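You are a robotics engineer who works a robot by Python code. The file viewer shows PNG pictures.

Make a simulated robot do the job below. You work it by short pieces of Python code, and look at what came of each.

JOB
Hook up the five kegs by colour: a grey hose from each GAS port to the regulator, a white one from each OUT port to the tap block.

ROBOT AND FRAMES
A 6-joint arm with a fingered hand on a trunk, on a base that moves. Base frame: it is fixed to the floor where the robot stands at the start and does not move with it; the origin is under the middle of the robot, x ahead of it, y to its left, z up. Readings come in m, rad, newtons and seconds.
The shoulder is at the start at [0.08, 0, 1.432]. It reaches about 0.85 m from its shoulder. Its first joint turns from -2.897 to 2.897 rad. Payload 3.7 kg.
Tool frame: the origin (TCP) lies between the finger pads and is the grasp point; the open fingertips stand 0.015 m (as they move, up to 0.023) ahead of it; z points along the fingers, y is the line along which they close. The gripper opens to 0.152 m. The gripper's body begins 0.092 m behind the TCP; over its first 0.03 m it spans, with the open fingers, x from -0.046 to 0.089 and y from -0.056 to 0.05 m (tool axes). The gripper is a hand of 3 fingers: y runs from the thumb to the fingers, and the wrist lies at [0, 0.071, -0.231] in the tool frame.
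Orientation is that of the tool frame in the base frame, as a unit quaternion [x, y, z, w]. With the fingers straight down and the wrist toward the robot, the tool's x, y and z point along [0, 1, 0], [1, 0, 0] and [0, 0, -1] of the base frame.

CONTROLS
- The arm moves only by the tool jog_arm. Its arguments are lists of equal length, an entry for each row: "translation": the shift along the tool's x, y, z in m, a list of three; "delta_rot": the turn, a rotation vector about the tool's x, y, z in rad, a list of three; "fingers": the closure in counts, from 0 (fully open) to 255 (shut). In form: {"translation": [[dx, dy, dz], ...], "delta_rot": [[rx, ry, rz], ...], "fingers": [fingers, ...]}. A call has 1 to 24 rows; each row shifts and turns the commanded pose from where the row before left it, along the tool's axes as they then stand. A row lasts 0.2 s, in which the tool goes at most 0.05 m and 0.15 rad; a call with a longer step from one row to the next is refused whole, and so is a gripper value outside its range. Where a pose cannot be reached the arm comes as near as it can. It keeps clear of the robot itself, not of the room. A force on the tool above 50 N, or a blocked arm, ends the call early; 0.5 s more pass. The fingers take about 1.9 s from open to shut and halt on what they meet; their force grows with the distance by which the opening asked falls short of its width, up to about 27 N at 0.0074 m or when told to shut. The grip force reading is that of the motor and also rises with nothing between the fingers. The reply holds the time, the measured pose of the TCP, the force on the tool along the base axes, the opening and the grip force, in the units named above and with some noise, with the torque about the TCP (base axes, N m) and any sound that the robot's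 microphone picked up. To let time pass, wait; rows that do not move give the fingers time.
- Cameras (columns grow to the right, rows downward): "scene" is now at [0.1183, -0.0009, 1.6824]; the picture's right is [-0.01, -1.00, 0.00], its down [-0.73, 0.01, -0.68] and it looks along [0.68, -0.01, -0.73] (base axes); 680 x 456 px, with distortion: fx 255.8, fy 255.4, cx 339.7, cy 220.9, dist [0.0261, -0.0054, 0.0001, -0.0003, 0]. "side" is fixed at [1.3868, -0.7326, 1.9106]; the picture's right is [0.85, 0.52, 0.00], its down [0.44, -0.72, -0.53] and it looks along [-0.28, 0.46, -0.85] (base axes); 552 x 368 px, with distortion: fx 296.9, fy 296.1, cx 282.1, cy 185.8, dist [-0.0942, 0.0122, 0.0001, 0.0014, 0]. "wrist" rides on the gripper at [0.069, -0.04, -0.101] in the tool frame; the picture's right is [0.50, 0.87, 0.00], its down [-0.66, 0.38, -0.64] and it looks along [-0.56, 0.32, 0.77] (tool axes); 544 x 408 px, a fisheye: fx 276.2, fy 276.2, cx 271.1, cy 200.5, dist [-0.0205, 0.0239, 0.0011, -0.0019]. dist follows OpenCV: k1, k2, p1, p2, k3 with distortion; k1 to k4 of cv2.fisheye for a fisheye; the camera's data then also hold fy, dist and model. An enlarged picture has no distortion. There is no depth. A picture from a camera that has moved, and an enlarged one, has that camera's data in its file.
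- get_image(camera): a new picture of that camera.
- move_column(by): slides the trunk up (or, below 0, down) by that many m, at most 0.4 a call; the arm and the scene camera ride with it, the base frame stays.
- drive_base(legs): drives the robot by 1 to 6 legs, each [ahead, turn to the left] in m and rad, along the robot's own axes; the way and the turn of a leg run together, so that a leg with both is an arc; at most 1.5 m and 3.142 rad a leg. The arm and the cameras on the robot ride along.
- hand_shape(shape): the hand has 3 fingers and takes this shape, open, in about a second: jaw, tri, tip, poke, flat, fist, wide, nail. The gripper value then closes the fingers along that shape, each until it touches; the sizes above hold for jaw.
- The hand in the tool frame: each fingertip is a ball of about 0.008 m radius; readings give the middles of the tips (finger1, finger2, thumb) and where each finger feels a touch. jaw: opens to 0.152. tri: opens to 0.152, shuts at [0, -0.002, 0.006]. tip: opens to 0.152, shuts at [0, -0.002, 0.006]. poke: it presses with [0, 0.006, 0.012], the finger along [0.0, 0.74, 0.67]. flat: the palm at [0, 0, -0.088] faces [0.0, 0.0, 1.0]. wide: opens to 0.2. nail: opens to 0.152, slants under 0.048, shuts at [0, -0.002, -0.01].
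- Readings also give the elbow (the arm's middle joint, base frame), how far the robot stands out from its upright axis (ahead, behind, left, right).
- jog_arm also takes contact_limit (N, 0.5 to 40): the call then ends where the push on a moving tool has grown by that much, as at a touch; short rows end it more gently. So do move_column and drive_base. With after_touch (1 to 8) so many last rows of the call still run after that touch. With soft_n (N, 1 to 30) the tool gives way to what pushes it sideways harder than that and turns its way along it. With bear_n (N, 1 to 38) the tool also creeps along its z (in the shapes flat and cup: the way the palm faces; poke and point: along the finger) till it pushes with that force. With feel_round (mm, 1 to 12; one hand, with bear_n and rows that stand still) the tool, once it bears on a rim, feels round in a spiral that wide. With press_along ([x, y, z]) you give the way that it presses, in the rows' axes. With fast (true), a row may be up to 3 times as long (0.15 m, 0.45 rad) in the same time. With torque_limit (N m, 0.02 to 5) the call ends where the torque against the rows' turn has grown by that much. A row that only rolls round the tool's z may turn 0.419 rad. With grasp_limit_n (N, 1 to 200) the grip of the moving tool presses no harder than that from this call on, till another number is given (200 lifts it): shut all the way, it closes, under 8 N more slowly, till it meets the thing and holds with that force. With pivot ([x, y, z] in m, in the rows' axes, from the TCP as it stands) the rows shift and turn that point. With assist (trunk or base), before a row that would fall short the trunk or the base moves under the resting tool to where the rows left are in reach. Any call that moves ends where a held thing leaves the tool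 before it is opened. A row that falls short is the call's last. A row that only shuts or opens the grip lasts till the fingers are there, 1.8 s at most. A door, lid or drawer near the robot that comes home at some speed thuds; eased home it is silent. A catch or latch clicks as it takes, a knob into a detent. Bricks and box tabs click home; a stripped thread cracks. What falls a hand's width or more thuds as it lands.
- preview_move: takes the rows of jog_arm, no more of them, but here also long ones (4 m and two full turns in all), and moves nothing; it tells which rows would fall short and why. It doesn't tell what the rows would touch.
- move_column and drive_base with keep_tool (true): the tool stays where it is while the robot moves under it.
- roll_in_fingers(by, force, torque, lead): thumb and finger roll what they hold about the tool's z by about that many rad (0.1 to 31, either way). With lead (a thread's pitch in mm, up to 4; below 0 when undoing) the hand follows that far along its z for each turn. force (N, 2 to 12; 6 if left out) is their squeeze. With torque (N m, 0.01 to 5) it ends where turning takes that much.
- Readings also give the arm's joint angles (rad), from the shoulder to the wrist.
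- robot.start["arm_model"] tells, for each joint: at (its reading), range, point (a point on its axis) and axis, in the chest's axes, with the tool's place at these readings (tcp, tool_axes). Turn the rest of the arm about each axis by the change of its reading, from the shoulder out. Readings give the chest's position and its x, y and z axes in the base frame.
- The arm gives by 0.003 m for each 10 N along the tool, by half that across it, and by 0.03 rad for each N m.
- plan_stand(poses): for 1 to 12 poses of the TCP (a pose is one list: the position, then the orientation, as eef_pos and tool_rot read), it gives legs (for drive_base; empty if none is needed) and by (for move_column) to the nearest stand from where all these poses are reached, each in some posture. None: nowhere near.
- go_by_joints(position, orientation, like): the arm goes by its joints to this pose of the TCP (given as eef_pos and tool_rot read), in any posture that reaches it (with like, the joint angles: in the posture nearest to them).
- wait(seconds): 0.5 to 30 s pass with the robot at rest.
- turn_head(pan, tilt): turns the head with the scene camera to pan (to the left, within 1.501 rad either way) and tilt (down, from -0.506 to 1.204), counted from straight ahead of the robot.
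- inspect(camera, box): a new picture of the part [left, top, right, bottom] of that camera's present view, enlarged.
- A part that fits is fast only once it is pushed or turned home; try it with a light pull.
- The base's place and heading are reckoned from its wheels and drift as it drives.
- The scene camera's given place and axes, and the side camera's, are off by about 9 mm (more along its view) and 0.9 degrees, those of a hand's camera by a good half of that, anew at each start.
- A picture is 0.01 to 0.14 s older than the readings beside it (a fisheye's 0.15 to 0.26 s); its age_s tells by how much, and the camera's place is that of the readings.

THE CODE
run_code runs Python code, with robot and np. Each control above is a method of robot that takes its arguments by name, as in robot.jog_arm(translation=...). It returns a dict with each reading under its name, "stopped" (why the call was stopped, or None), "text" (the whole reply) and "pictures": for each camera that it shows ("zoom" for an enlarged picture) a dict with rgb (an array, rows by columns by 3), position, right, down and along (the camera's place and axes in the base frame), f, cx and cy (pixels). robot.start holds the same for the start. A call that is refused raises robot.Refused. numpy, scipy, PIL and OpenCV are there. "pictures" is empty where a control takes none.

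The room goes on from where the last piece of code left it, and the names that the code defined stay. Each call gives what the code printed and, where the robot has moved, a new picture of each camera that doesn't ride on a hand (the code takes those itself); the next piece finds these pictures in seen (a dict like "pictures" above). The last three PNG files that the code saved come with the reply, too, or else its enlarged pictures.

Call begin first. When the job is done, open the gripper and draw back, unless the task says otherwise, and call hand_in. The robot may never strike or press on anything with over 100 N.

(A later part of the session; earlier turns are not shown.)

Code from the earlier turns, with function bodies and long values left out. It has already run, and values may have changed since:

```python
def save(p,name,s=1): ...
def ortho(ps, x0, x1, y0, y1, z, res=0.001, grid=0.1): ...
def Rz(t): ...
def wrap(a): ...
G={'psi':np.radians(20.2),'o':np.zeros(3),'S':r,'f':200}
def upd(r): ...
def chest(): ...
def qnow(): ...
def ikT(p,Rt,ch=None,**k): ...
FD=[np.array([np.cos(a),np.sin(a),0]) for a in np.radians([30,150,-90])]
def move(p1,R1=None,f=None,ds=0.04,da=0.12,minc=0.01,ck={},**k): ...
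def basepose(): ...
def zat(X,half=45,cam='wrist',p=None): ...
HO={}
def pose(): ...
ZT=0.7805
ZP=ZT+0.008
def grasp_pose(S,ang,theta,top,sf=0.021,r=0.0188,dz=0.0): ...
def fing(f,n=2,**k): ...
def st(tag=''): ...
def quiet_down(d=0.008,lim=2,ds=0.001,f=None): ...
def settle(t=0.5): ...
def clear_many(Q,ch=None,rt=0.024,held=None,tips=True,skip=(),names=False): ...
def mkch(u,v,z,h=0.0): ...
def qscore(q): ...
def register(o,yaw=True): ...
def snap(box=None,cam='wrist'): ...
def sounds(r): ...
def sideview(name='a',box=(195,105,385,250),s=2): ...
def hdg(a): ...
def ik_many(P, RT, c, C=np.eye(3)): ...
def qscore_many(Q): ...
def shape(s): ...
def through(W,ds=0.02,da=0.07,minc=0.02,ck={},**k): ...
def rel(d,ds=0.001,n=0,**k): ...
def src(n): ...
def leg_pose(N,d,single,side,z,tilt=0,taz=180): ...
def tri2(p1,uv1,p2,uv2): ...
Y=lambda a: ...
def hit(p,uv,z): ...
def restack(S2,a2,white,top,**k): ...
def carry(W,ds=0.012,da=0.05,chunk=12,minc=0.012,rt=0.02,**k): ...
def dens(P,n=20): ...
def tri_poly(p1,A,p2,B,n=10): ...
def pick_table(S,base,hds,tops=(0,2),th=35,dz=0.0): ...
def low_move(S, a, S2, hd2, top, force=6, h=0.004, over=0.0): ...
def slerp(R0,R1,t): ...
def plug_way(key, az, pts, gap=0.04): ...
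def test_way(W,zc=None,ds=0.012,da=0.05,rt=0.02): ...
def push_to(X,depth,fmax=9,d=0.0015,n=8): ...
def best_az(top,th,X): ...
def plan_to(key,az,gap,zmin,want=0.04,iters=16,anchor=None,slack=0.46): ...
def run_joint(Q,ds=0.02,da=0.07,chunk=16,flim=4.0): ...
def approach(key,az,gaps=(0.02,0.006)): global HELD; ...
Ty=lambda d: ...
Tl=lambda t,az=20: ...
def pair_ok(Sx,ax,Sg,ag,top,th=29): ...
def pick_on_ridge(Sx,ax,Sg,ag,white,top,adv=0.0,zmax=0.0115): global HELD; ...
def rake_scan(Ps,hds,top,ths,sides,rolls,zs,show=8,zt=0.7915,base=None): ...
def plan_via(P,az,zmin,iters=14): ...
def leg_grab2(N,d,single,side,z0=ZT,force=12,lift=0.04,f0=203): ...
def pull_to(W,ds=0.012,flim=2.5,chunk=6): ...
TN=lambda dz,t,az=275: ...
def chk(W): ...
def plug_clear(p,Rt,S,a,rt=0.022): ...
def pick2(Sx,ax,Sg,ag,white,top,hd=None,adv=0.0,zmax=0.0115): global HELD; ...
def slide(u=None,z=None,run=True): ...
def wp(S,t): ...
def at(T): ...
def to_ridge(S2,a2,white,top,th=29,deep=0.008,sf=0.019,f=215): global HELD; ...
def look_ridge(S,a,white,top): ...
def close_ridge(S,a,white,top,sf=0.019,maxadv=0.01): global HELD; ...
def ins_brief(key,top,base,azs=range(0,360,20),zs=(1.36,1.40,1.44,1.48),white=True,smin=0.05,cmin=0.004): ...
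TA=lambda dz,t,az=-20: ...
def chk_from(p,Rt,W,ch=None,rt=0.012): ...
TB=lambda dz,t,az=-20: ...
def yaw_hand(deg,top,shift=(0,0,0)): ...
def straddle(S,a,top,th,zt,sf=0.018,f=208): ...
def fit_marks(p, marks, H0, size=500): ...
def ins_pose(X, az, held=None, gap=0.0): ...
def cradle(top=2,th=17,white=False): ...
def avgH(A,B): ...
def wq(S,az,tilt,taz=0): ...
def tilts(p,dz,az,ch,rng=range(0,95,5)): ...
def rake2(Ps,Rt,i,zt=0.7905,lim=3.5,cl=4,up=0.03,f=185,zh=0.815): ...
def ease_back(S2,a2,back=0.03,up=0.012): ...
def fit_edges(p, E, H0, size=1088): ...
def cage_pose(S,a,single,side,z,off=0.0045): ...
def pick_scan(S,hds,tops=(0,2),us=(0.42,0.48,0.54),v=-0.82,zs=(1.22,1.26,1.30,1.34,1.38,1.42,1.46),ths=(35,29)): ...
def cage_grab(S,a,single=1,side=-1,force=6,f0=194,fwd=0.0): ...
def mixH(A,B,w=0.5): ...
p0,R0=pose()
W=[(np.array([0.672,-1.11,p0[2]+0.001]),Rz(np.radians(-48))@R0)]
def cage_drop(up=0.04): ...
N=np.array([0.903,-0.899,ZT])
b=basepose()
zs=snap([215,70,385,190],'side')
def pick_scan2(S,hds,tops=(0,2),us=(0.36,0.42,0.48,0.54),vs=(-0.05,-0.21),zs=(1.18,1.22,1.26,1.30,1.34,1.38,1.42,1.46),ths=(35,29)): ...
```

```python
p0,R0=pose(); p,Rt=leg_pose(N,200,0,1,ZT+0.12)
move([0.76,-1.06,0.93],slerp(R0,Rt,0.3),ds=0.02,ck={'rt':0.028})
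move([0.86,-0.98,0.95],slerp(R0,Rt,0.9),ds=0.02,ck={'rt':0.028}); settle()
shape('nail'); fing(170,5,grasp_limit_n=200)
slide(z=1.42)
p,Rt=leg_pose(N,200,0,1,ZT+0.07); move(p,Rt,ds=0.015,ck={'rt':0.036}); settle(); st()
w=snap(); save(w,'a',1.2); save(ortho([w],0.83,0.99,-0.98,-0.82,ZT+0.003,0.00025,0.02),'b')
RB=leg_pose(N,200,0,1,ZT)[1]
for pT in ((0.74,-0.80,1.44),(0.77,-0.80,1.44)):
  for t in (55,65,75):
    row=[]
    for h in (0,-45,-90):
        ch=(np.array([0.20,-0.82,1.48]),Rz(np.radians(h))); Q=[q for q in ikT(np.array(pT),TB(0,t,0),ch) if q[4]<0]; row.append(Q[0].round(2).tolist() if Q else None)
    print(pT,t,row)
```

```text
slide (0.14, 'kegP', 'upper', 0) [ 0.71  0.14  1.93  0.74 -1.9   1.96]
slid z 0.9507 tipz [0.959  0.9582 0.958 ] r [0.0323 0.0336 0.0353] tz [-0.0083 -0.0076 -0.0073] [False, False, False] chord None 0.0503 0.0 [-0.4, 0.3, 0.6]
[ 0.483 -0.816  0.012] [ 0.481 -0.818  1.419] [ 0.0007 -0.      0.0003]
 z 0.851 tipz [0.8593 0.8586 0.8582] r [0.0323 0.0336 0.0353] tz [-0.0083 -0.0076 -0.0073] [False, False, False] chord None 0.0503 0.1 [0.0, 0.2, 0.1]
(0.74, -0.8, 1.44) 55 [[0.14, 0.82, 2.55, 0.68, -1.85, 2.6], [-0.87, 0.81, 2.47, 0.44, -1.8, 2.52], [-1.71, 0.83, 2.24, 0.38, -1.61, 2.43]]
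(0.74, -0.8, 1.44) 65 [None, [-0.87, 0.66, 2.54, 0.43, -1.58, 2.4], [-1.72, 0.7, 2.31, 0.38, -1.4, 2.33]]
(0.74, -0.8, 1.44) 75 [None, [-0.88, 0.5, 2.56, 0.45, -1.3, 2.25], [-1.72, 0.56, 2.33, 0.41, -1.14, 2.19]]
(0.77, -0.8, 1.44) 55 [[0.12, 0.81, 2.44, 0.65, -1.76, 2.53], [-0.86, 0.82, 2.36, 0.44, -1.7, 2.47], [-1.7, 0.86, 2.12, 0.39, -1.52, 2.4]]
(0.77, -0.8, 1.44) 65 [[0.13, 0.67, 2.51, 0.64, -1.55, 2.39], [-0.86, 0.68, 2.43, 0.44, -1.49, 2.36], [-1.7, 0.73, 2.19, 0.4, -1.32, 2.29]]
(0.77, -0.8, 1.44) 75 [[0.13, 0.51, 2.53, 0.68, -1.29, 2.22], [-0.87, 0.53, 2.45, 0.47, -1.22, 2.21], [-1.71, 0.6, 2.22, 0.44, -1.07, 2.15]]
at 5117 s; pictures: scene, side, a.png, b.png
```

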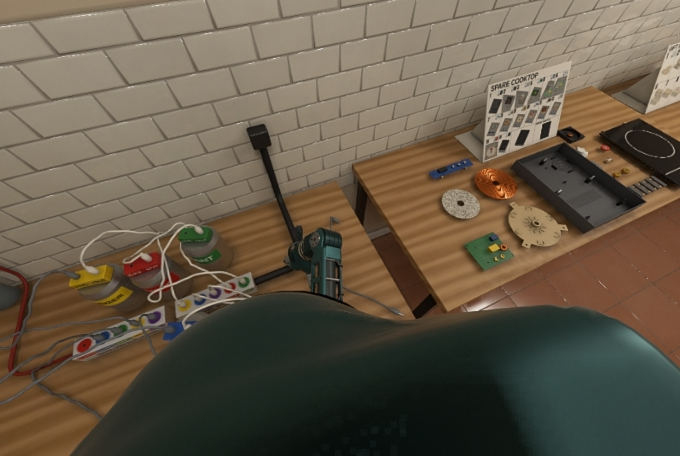

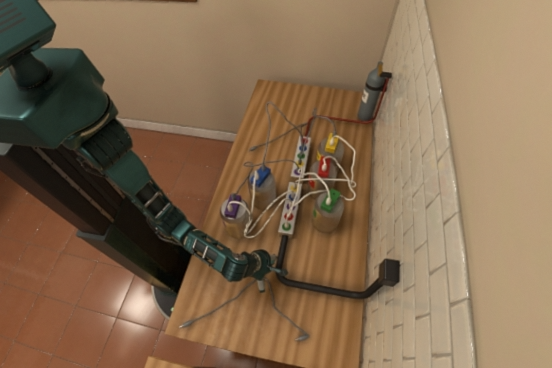

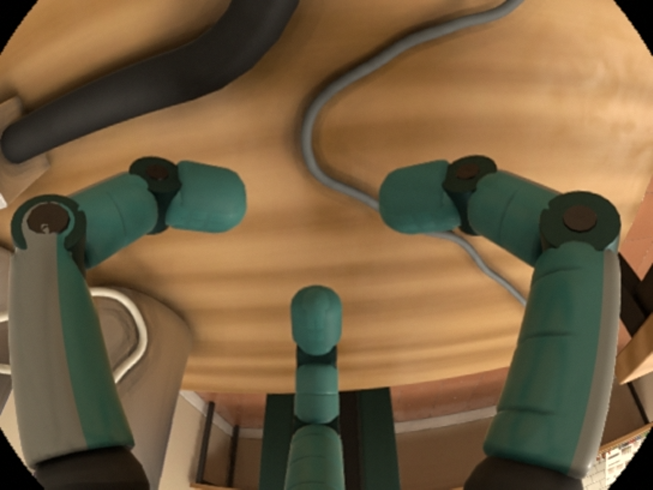

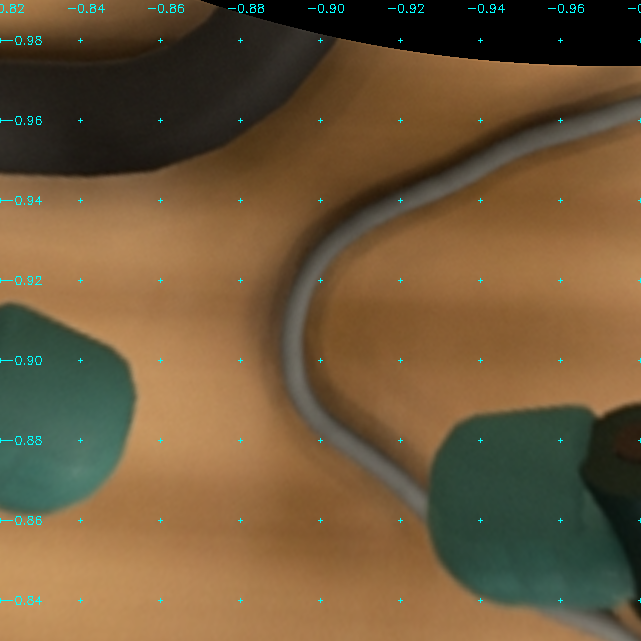

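```python
N=np.array([0.898,-0.8935,ZT]); leg_grab2(N,195,0,1,lift=0.025); RB=leg_pose(N,195,0,1,ZT)[1]
sideview('b',(180,240,340,360),1.6)
```

```text
down z 0.7787 tipz [0.7889 0.7885 0.7883] r [0.0241 0.0241 0.0245] tz [-0.0102 -0.0098 -0.0095] [True, False, False] chord None 0.0304 0.1 [0.3, 0.0, 0.6]
shut z 0.7787 tipz [0.788  0.7882 0.7874] r [0.0089 0.0119 0.0116] tz [-0.0094 -0.0095 -0.0087] [True, True, True] chord 18.4 0.0038 11.8 [-0.1, 0.9, 2.7]
lifted z 0.8022 tipz [0.8115 0.8117 0.8106] r [0.0089 0.0119 0.0114] tz [-0.0094 -0.0095 -0.0084] [False, False, False] chord None 0.0037 12.0 [0.1, 0.3, -0.5]
at 5127 s; pictures: scene, side, a.png, b.png
```

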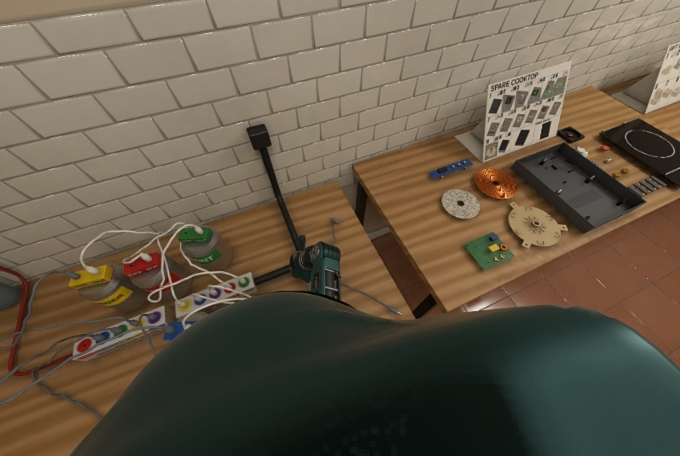

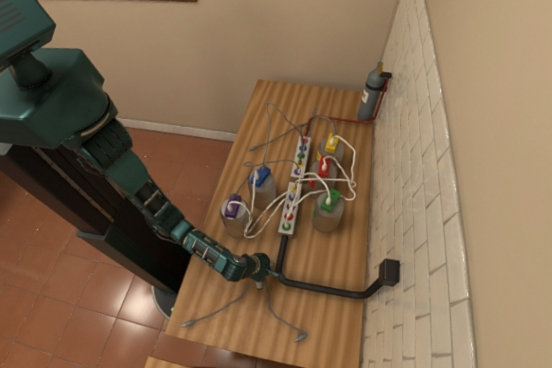

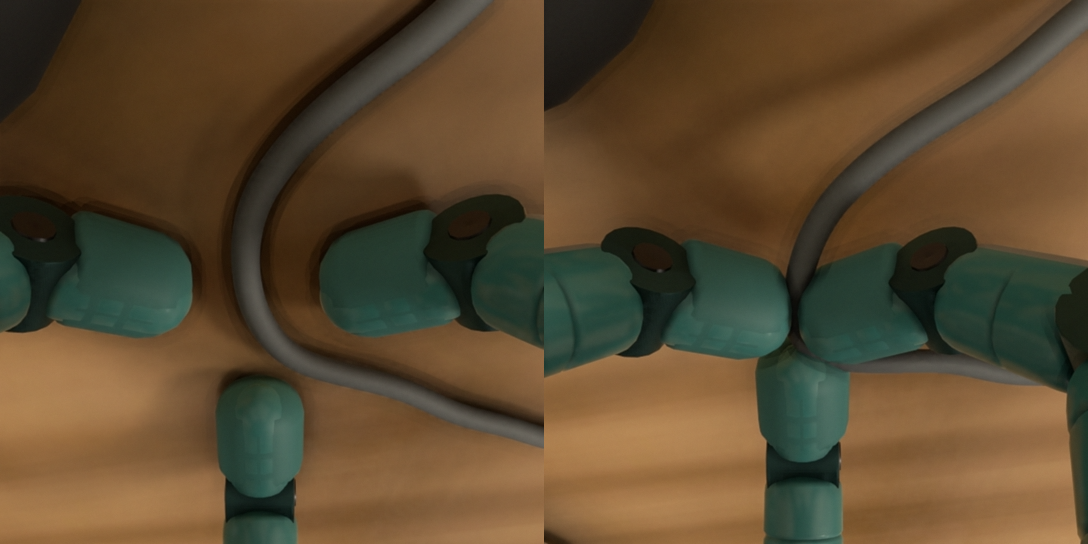

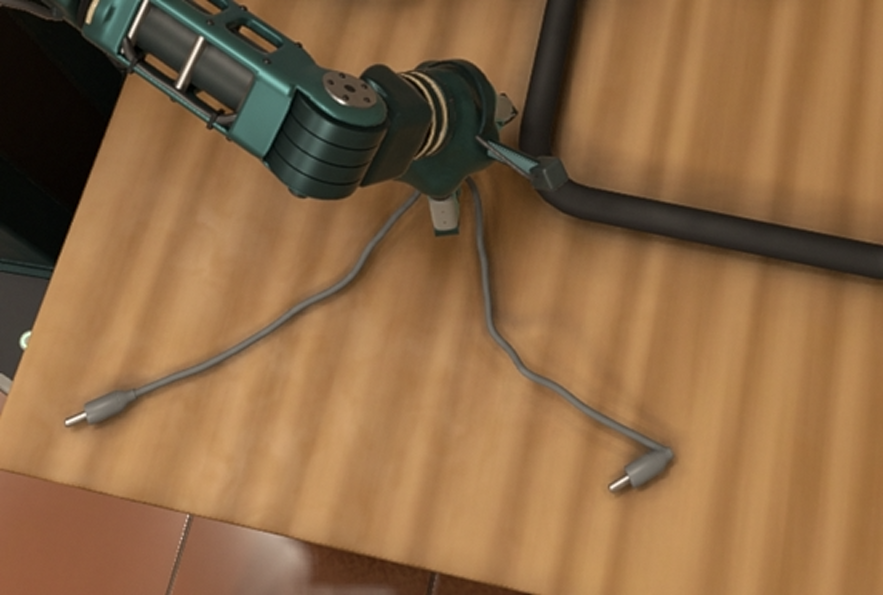

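```python
W=[((0.88,-0.92,0.88),TB(0,10,-10))]; chk(W); pull_to(W); slide(z=1.48); slide(u=0.36)
W=[((0.87,-0.94,0.98),TB(0,22,-10)),((0.86,-0.95,1.08),TB(0,32,-10))]; chk(W); pull_to(W); settle(1.5); st()
a_=snap((150,220,330,350),'side')
W=[((0.86,-0.95,1.20),TB(0,45,-10))]; chk(W); pull_to(W); settle(1.5); st()
save(np.hstack([a_['rgb'],snap((150,220,330,350),'side')['rgb']]),'b',1.3); save(snap(),'a',1.2)
```

```text
(0.0186, 'table', 'f2tip', 0) (array([ 0.44, -0.07,  1.54,  0.68, -1.47,  1.79]), array([ 0.57,  0.03,  1.87,  0.75, -1.32,  1.83]))
[(0.32, 1.0, 0.0037), (0.33, 0.7, 0.0037)] [ 0.58 -0.08  1.87  0.76 -1.47  1.78]
slide (0.1069, 'black', 'tm', 0) [ 0.58 -0.07  1.63  0.79 -1.3   1.61]
slid z 0.8794 tipz [0.8893 0.8867 0.8889] r [0.0089 0.0119 0.0114] tz [-0.0094 -0.0095 -0.0084] [False, False, False] chord None 0.0037 11.8 [-0.2, 0.4, -0.1]
[ 0.483 -0.816  0.012] [ 0.482 -0.819  1.477] [ 0.0009 -0.0001  0.0001]
slide (0.1064, 'black', 'tm', 0) [ 0.4   0.26  1.23  0.76 -1.13  1.7 ]
slid z 0.8794 tipz [0.8893 0.8867 0.889 ] r [0.0089 0.0119 0.0114] tz [-0.0094 -0.0095 -0.0084] [False, False, False] chord None 0.0036 12.3 [-0.8, 0.2, -0.8]
[ 0.352 -0.822  0.009] [ 0.355 -0.82   1.477] [-0.0027 -0.0002  0.    ]
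(0.0954, 'table', 'f2tip', 0) (array([ 0.41,  0.1 ,  1.3 ,  0.76, -1.42,  1.71]), array([ 0.56,  0.24,  2.05,  0.87, -1.15,  1.83]))
[(0.35, 0.7, 0.0036), (0.38, 0.6, 0.0036), (0.42, 0.5, 0.0036)] [ 0.56  0.1   2.05  0.87 -1.42  1.82]
 z 1.0797 tipz [1.0897 1.0815 1.0904] r [0.0089 0.0119 0.0114] tz [-0.0094 -0.0095 -0.0084] [False, False, False] chord None 0.0036 11.7 [-0.2, 0.1, -1.2]
(0.2054, 'plugPo', 'f2k1', 0) (array([ 0.57,  0.1 ,  2.08,  0.88, -1.49,  1.84]), array([ 0.61,  0.16,  2.34,  0.95, -1.43,  1.96]))
[(0.46, 1.0, 0.0036), (0.49, 0.5, 0.0033)] [ 0.61  0.17  2.34  0.94 -1.5   1.97]
 z 1.1998 tipz [1.2097 1.2001 1.2106] r [0.009  0.0111 0.0114] tz [-0.0102 -0.0113 -0.0084] [False, False, False] chord None 0.0033 11.6 [0.4, -0.4, 0.2]
at 5147 s; pictures: scene, side, b.png, a.png
```

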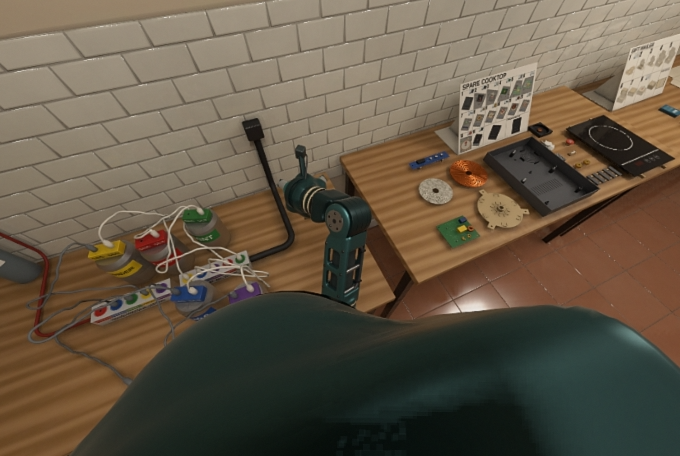

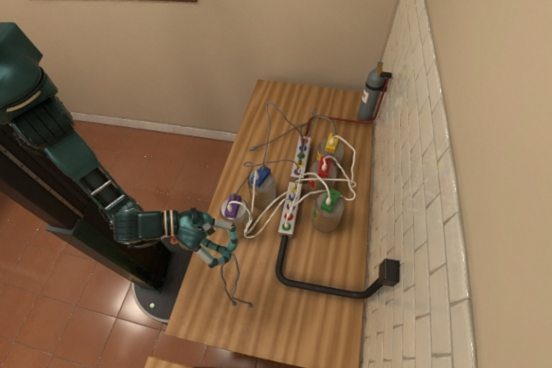

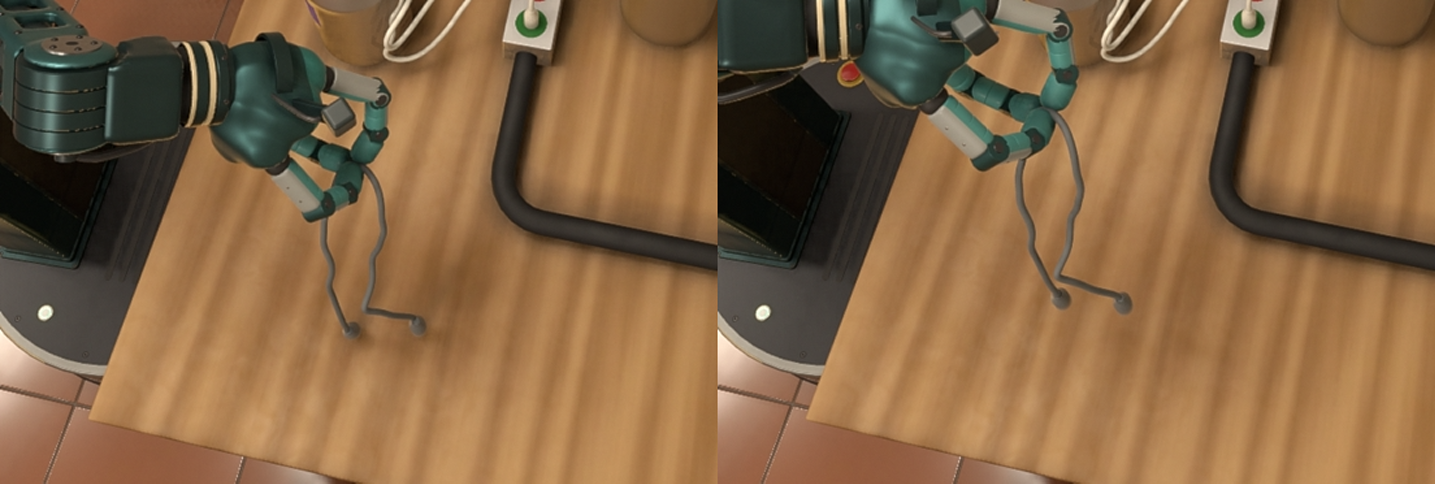

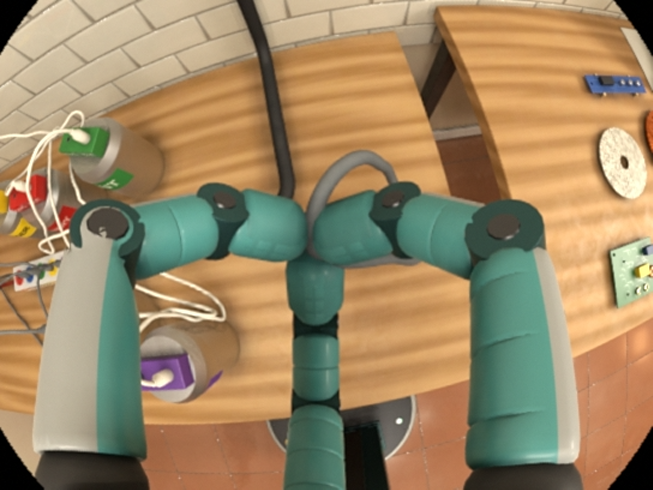

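```python
A=snap([185,105,385,305])['rgb']; r=upd(robot.wait(seconds=6)); st('wait'); B=snap([185,105,385,305])['rgb']
slide(u=0.20)
W=[((0.82,-0.94,1.32),TB(0,58,-8)),((0.78,-0.92,1.44),TB(0,70,-5))]; chk(W); pull_to(W); settle(1.5); st()
C_=snap([185,105,385,305])['rgb']; save(np.hstack([A,B,C_]),'a')
save(snap((100,150,300,330),'side'),'b',1.5)
```

```text
wait z 1.1998 tipz [1.2098 1.2002 1.2106] r [0.009  0.0111 0.0114] tz [-0.0102 -0.0113 -0.0084] [False, False, False] chord None 0.0033 11.9 [0.0, 0.8, -1.4]
slide (0.2563, 'plugPo', 'f2k1', 0) [ 0.39  0.48  1.81  0.8  -1.24  1.9 ]
slid z 1.2002 tipz [1.2094 1.2005 1.211 ] r [0.0088 0.0111 0.0114] tz [-0.0091 -0.0113 -0.0084] [False, False, False] chord None 0.0033 12.1 [-0.3, -0.2, 0.3]
[ 0.202 -0.816  0.006] [ 0.2   -0.82   1.476] [-0.0029 -0.0019  0.0004]
(0.266, 'plugPo', 'f2k1', 0) (array([ 0.4 ,  0.47,  1.86,  0.81, -1.37,  1.91]), array([ 0.48,  0.63,  2.39,  0.92, -1.25,  2.23]))
[(0.54, 0.8, 0.0033), (0.59, 0.9, 0.0033), (0.64, 0.5, 0.0033), (0.68, 1.0, 0.0033)] [ 0.48  0.63  2.39  0.93 -1.37  2.23]
 z 1.4394 tipz [1.4458 1.4335 1.4494] r [0.0086 0.0099 0.0114] tz [-0.0091 -0.0096 -0.0084] [False, False, False] chord None 0.0033 11.8 [-0.5, -0.1, -0.4]
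at 5169 s; pictures: scene, side, a.png, b.png
```

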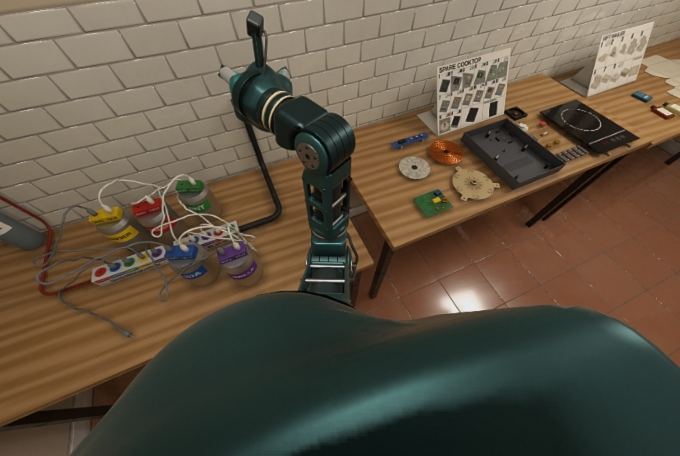

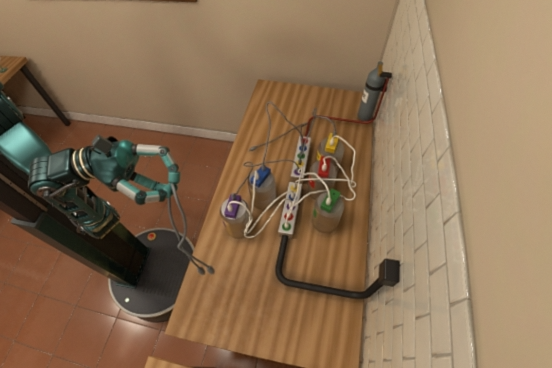

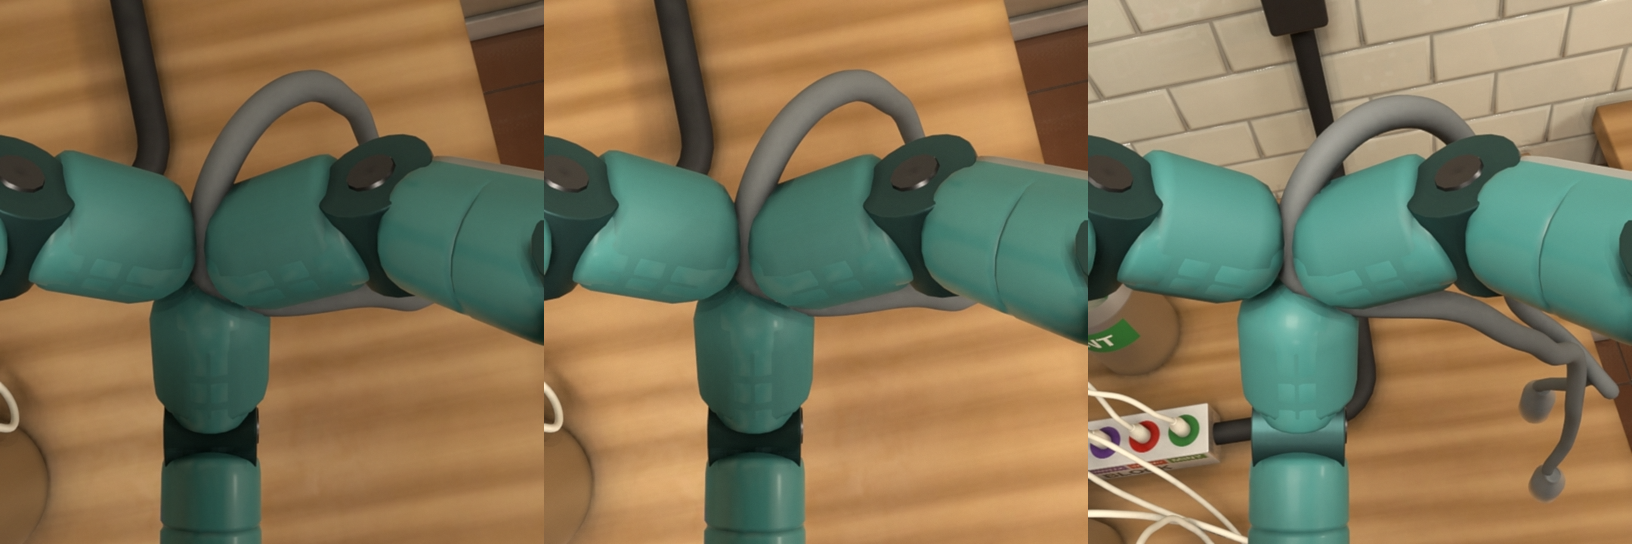

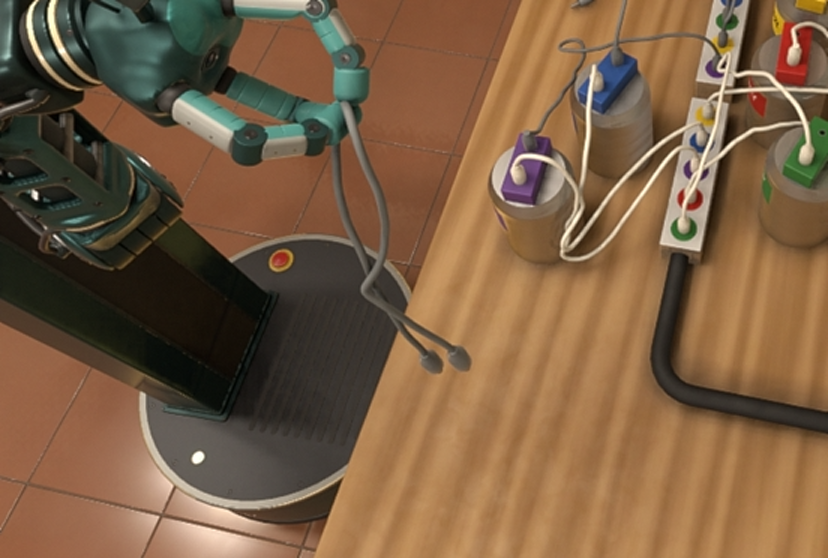

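```python
zs=snap((100,150,300,330),'side'); zw=snap([185,105,385,305])
for uvs,uvw in (((432,362),(1546-1088,485)),((459,358),(1535-1088,402))):
    print(tri2(zs,np.array(uvs)/1.5,zw,uvw))
W=[((0.775,-0.80,1.44),TB(0,70,0))]; chk(W); pull_to(W); settle()
b=basepose(); r=upd(robot.drive_base(legs=[[0,float(wrap(-np.pi/2-b[2]))]],keep_tool=True)); print(r['stopped'],basepose().round(3),pose()[0].round(3),qnow().round(2),r['opening'])
save(snap(),'a',1.0); save(snap(cam='side'),'b',1.5)
```

```text
(array([ 0.7892442 , -0.99979716,  1.12947267]), np.float64(0.008028183218237735))
(array([ 0.82456614, -1.00090245,  1.1693498 ]), np.float64(0.006196440823315306))
(0.3008, 'plugPo', 'upper', 8) (array([ 0.12,  0.59,  2.41,  0.6 , -1.38,  2.25]), array([ 0.44,  0.62,  2.52,  0.9 , -1.37,  2.38]))
[(0.65, 0.9, 0.0035), (0.63, 1.1, 0.0035)] [ 0.12  0.58  2.52  0.6  -1.37  2.37]
None [ 0.199 -0.818 -1.596] [ 0.776 -0.814  1.441] [-1.72  0.66  2.2   0.36 -1.14  2.3 ] 0.0035
at 5186 s; pictures: scene, side, a.png, b.png
```

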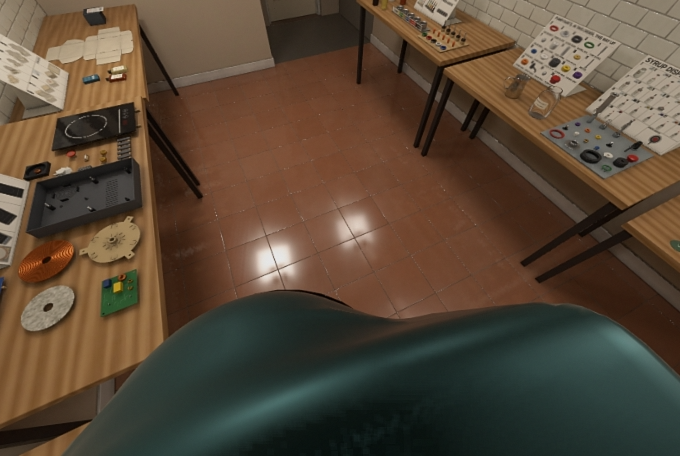

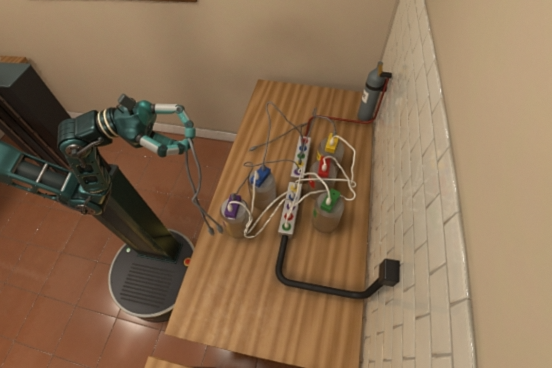

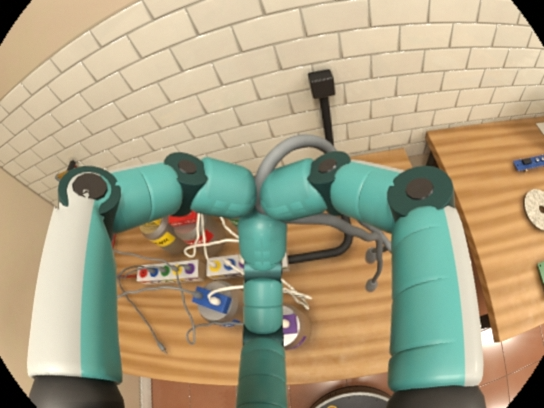

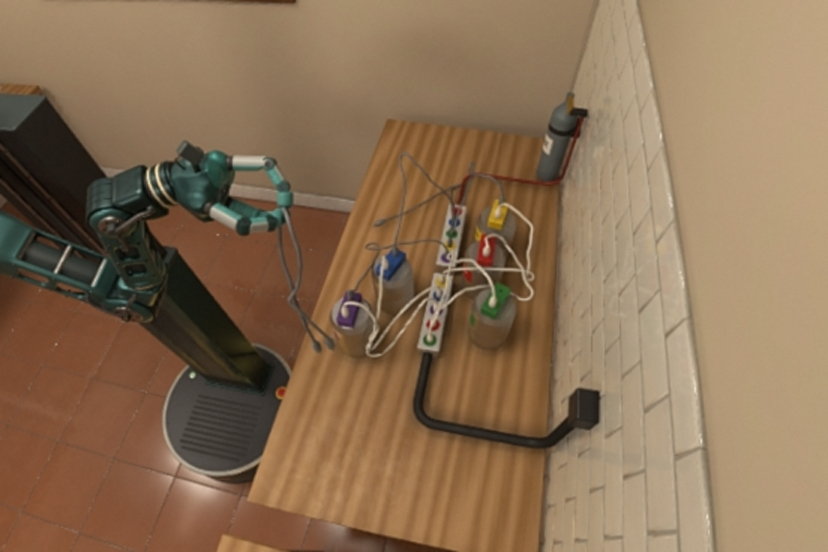

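```python
p0,R0=pose(); W=[(p0+[-0.025,0.0,0.04],TB(0,74,0))]; chk(W); pull_to(W); settle(1.0)
b=basepose(); r=upd(robot.drive_base(legs=[[float(b[1]+0.06),0.0]],contact_limit=5)); print(r['stopped'],basepose().round(3),pose()[0].round(3),r['opening'],sounds(r))
settle(1.5); a_=snap(cam='side')
if not r['stopped']:
    p0,R0=pose(); W=[(p0+[0.03,0.02,-0.03],R0)]; chk(W); pull_to(W)
    b=basepose(); ch=(np.array([b[0],b[1],chest()[0][2]]),np.eye(3)); print([q.round(2) for q in ikT(*pose(),ch,lim=False) if q[4]<0])
save(np.hstack([a_['rgb'],snap(cam='side')['rgb']]),'a',1.2); save(snap(),'b')
```

```text
(0.365, 'plugPo', 'upper', 3) (array([-1.72,  0.67,  2.22,  0.37, -1.22,  2.3 ]), array([-1.71,  0.71,  2.3 ,  0.39, -1.15,  2.32]))
[(0.68, 1.6, 0.0035)] [-1.7   0.71  2.3   0.39 -1.22  2.32]
None [ 0.22  -0.054 -1.602] [ 0.771 -0.055  1.479] 0.0035 []
(0.3544, 'left', 'tk1', 3) (array([-1.75,  0.65,  2.17,  0.37, -1.18,  2.25]), array([-1.72,  0.69,  2.27,  0.39, -1.05,  2.3 ]))
[(0.83, 1.1, 0.0035)] [-1.75  0.65  2.17  0.37 -1.04  2.25]
[array([ 0.11,  0.56,  2.5 ,  0.6 , -1.27,  2.32])]
at 5207 s; pictures: scene, side, a.png, b.png
```

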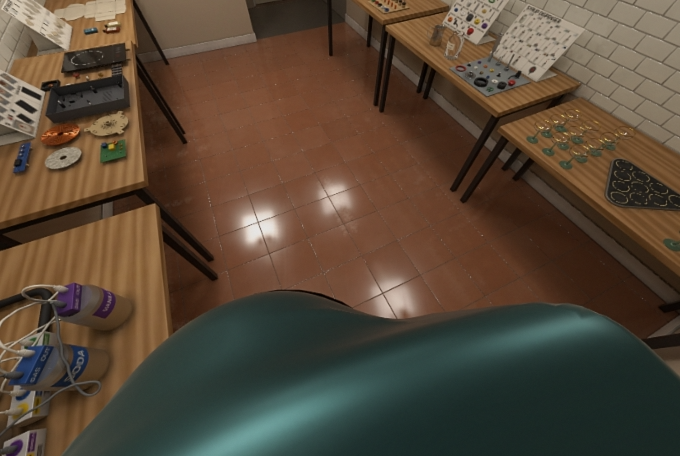

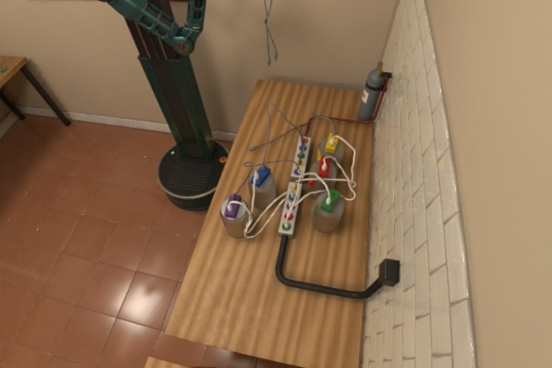

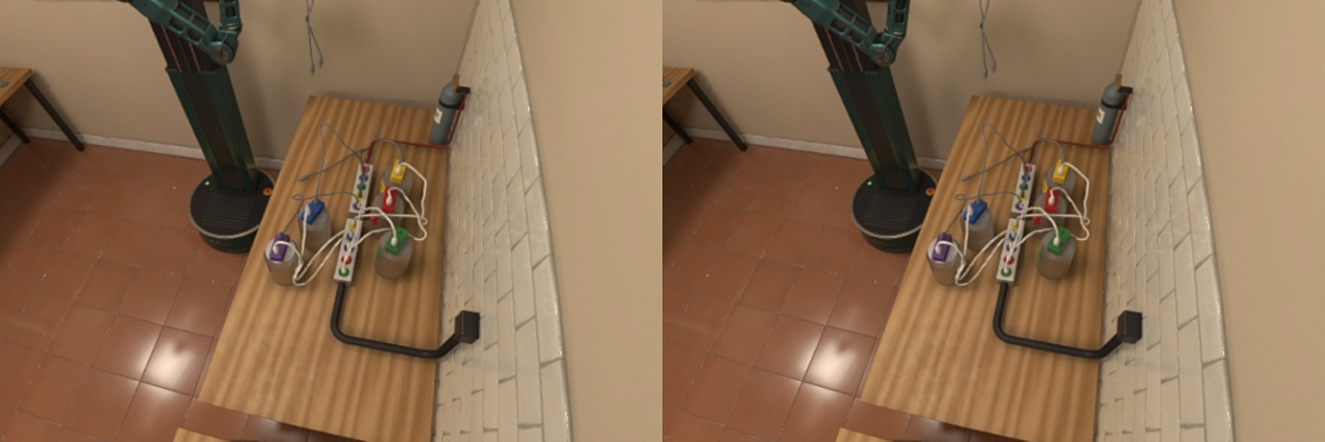

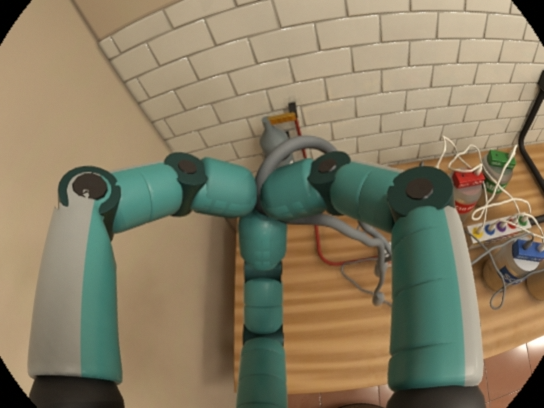

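```python
b=basepose(); r=upd(robot.drive_base(legs=[[0,float(wrap(-b[2]))]],keep_tool=True)); print(r['stopped'],basepose().round(3),pose()[0].round(3),qnow().round(2),r['opening'])
p0,R0=pose(); W=[((0.78,0.0,1.33),TB(-5,60,5))]; chk(W); pull_to(W); settle(1.5)
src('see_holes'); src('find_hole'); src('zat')
z=zat(np.array([0.975,-0.32,0.83]),45); save(ortho([z],0.90,1.05,-0.45,-0.19,0.83,0.0004,0.02),'c')
save(snap(),'a',1.3)
save(snap((215,20,385,190),'side'),'b',1.5)
```

```text
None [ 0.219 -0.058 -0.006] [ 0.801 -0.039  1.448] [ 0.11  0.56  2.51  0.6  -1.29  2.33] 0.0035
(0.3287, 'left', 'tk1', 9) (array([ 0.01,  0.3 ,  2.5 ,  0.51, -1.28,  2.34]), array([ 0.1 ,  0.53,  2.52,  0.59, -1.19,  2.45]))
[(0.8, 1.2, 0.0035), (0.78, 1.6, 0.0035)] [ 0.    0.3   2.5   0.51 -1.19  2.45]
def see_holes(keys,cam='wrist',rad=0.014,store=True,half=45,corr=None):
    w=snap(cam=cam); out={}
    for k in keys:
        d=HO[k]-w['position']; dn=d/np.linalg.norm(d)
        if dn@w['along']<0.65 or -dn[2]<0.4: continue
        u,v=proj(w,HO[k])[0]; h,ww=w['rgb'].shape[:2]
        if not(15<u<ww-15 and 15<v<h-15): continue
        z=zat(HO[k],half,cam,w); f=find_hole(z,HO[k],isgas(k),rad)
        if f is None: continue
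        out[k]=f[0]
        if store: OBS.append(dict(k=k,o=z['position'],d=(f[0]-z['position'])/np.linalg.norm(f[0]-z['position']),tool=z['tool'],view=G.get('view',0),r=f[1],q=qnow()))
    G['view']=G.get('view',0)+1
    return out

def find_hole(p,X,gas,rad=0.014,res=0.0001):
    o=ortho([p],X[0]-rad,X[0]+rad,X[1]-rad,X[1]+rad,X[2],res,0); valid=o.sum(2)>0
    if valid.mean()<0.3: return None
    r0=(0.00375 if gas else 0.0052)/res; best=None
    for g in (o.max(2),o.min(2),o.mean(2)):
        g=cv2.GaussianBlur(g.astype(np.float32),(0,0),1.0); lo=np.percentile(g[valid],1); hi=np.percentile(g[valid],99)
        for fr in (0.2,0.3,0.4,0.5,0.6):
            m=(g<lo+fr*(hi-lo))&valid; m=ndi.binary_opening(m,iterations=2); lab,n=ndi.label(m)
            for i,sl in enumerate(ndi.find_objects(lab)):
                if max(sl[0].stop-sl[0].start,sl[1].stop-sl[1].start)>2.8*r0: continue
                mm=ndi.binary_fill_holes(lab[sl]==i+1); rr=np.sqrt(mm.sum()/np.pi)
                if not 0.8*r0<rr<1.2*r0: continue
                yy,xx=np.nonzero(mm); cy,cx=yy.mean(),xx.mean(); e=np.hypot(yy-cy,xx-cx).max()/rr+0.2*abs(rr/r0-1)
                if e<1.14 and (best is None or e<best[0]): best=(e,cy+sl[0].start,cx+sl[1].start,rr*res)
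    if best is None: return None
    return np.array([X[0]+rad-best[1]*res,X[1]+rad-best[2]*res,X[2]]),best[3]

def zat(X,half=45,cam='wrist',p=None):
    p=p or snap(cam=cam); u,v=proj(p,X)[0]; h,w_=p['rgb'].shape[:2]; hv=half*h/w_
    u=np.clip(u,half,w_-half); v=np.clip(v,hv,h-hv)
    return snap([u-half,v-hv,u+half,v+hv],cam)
at 5226 s; pictures: scene, side, c.png, a.png, b.png
```

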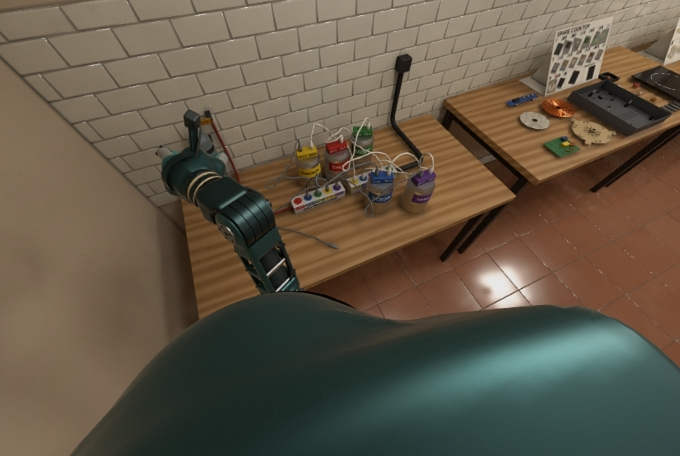

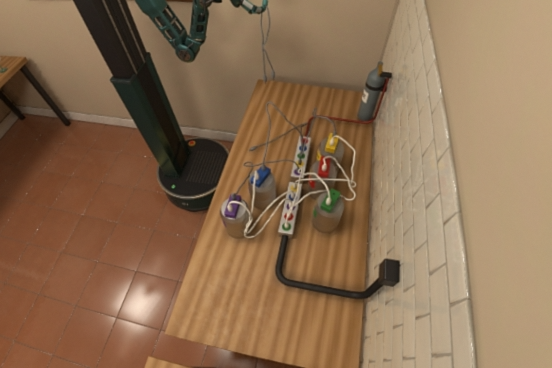

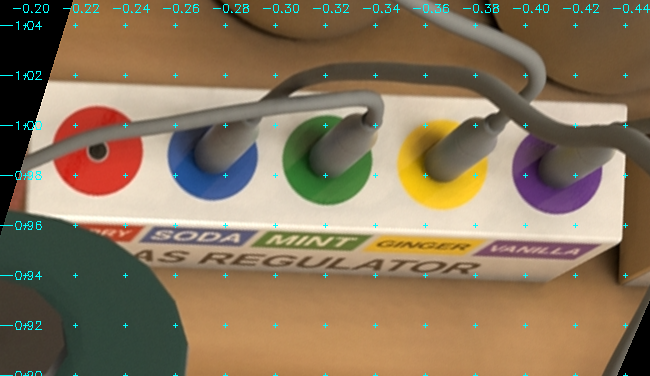

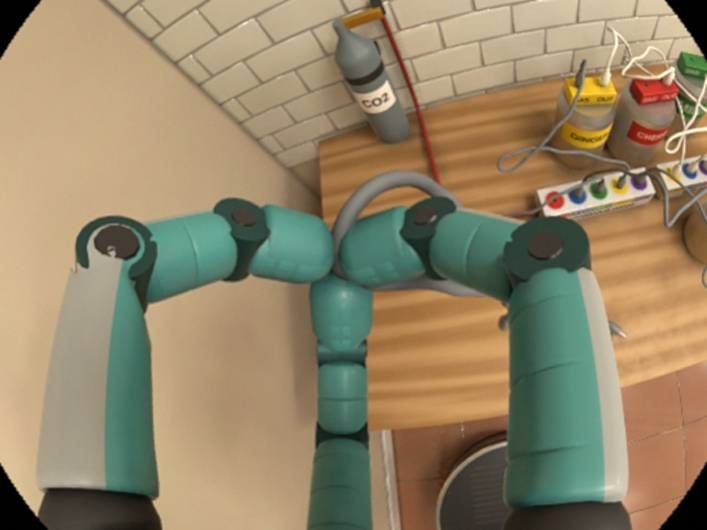

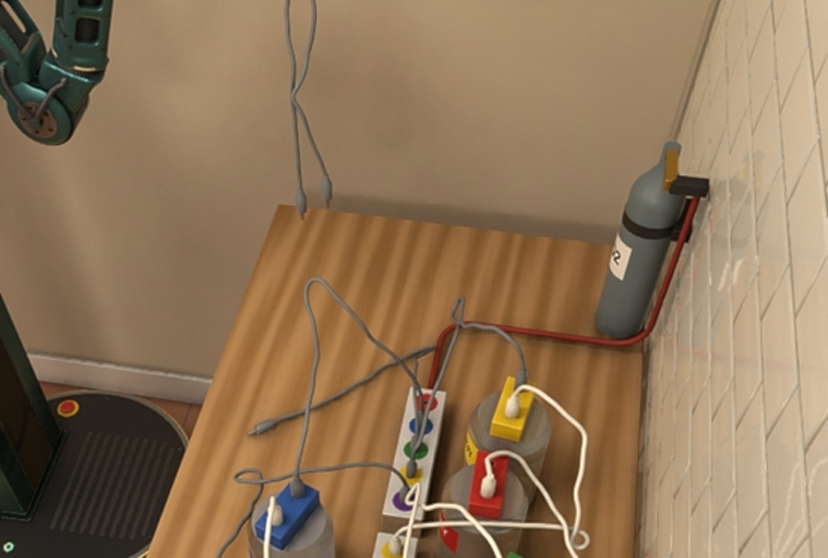

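```python
o={'regR':np.array([0.990,-0.2287,0.83]),'regB':np.array([0.9875,-0.2747,0.83]),'regG':np.array([0.986,-0.3207,0.83]),'regY':np.array([0.9845,-0.3667,0.83]),'regP':np.array([0.982,-0.4125,0.83])}
print({k:HO[k].round(4).tolist() for k in o}); register(o); print(basepose(),pose()[0])
RB=Rz(np.radians(1.5))@RB
W=[((0.72,-0.05,1.23),TB(-8,45,0)),((0.695,-0.07,1.15),TB(-12,30,0))]; chk(W); pull_to(W); settle(2.0); st()
w=snap(); save(w,'a',1.2); zs=snap((200,40,340,170),'side'); save(zs,'b',1.5); G['w']=w; G['zs']=zs
```

```text
{'regR': [0.9754, -0.2411, 0.8304], 'regB': [0.9747, -0.2871, 0.8303], 'regG': [0.9741, -0.3332, 0.8303], 'regY': [0.9736, -0.379, 0.8303], 'regP': [0.9729, -0.4251, 0.8303]}
registered 5 shift [11.9 12.4] yaw -1.6 res 0.4
[ 0.20032461 -0.09239967  0.02158797] [ 0.75995824 -0.01861083  1.33071287]
(0.3507, 'left', 'tk1', 0) (array([ 0.01,  0.06,  2.4 ,  0.45, -1.37,  2.45]), array([ 0.11,  0.28,  2.52,  0.51, -1.21,  2.52]))
[(0.73, 0.8, 0.0035), (0.69, 0.8, 0.0035), (0.66, 1.2, 0.0035)] [ 0.1   0.06  2.4   0.45 -1.38  2.53]
 z 1.15 tipz [1.1578 1.1538 1.1621] r [0.0099 0.011  0.0114] tz [-0.0094 -0.01   -0.0084] [False, False, False] chord None 0.0035 11.9 [0.0, 0.1, -0.6]
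at 5235 s; pictures: scene, side, a.png, b.png
```

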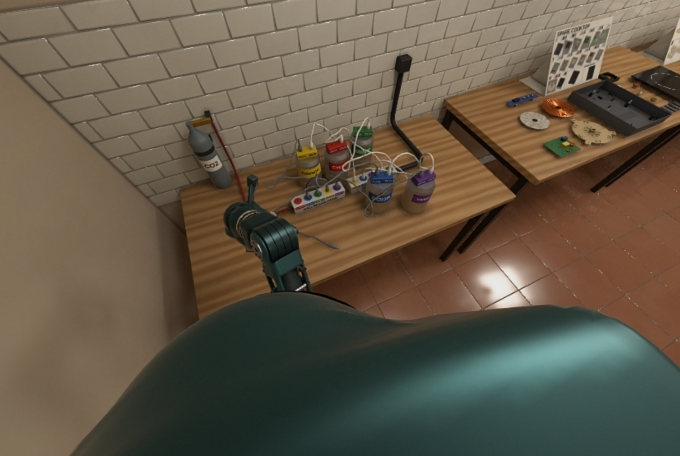

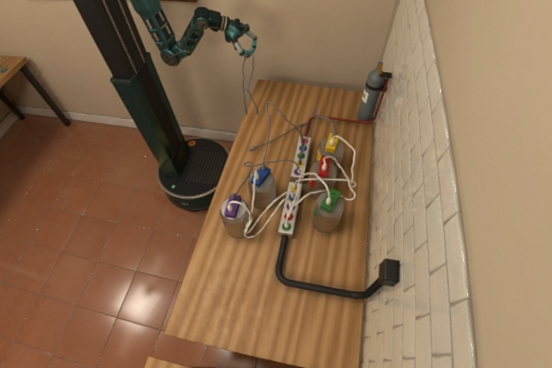

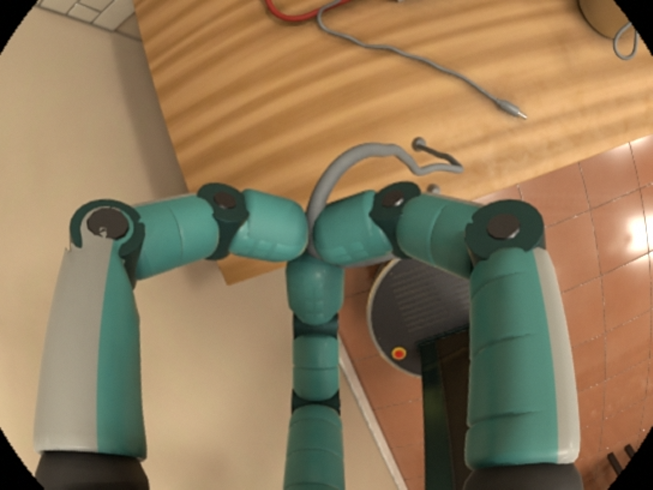

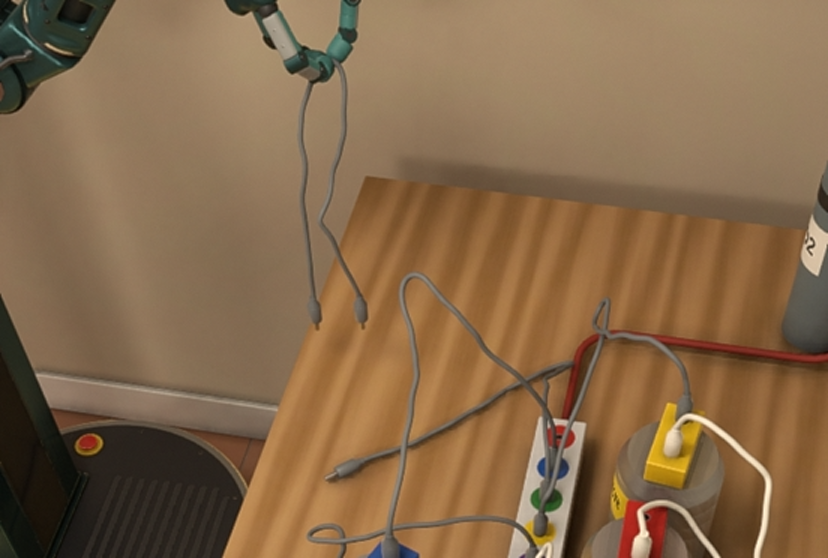

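```python
w,zs=G['w'],G['zs']
for uvs,uvw in (((315,310),(433,190)),((361,310),(418,144))):
    print(tri2(zs,np.array(uvs)/1.5,w,np.array(uvw)/1.2))
print('G4 plug',hit(w,np.array((510,108))/1.2,ZP),hit(zs,np.array((348,469))/1.5,ZP))
for P,dz,t in (((0.75,-0.10,1.12),-12,25),((0.78,-0.07,1.08),-14,22),((0.82,0.0,1.0),-16,12),((0.86,0.08,0.9),-18,5),((0.88,0.11,0.81),-20,0)):
    for ub,zc in ((0.20,1.48),(0.30,1.48),(0.40,1.48),(0.40,1.40)):
        ch=mkch(ub,basepose()[1],zc); print(P,ub,zc,[q.round(2).tolist() for q in ikT(np.array(P),TB(dz,t,0),ch) if q[4]<0])
```

```text
(array([ 0.66712912, -0.13516126,  0.87258503]), np.float64(0.003247768587446135))
(array([ 0.72346535, -0.13733523,  0.88428419]), np.float64(0.001114206617739123))
G4 plug [ 0.73287609 -0.29579122  0.7885    ] [ 0.73731921 -0.29832054  0.7885    ]
(0.75, -0.1, 1.12) 0.2 1.48 [[0.15, 0.21, 2.1, 0.51, -1.34, 2.44]]
(0.75, -0.1, 1.12) 0.3 1.48 [[0.21, -0.04, 2.43, 0.56, -1.43, 2.44]]
(0.75, -0.1, 1.12) 0.4 1.48 []
(0.75, -0.1, 1.12) 0.4 1.4 []
(0.78, -0.07, 1.08) 0.2 1.48 [[0.04, 0.26, 1.89, 0.42, -1.19, 2.5]]
(0.78, -0.07, 1.08) 0.3 1.48 [[0.06, -0.01, 2.24, 0.42, -1.27, 2.52]]
(0.78, -0.07, 1.08) 0.4 1.48 [[0.1, -0.32, 2.52, 0.46, -1.26, 2.48]]
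(0.78, -0.07, 1.08) 0.4 1.4 []
(0.82, 0.0, 1.0) 0.2 1.48 [[-0.13, 0.43, 1.38, 0.29, -0.97, 2.64]]
(0.82, 0.0, 1.0) 0.3 1.48 [[-0.17, 0.14, 1.82, 0.23, -1.1, 2.73]]
(0.82, 0.0, 1.0) 0.4 1.48 [[-0.24, -0.14, 2.14, 0.17, -1.13, 2.81]]
(0.82, 0.0, 1.0) 0.4 1.4 [[-0.24, -0.03, 2.36, 0.15, -1.46, 2.86]]
(0.86, 0.08, 0.9) 0.2 1.48 []
(0.86, 0.08, 0.9) 0.3 1.48 [[-0.34, 0.39, 1.11, 0.12, -0.73, 2.9]]
(0.86, 0.08, 0.9) 0.4 1.48 []
(0.86, 0.08, 0.9) 0.4 1.4 []
(0.88, 0.11, 0.81) 0.2 1.48 []
(0.88, 0.11, 0.81) 0.3 1.48 []
(0.88, 0.11, 0.81) 0.4 1.48 []
(0.88, 0.11, 0.81) 0.4 1.4 []
at 5235 s; pictures: none, as the robot has not moved
```

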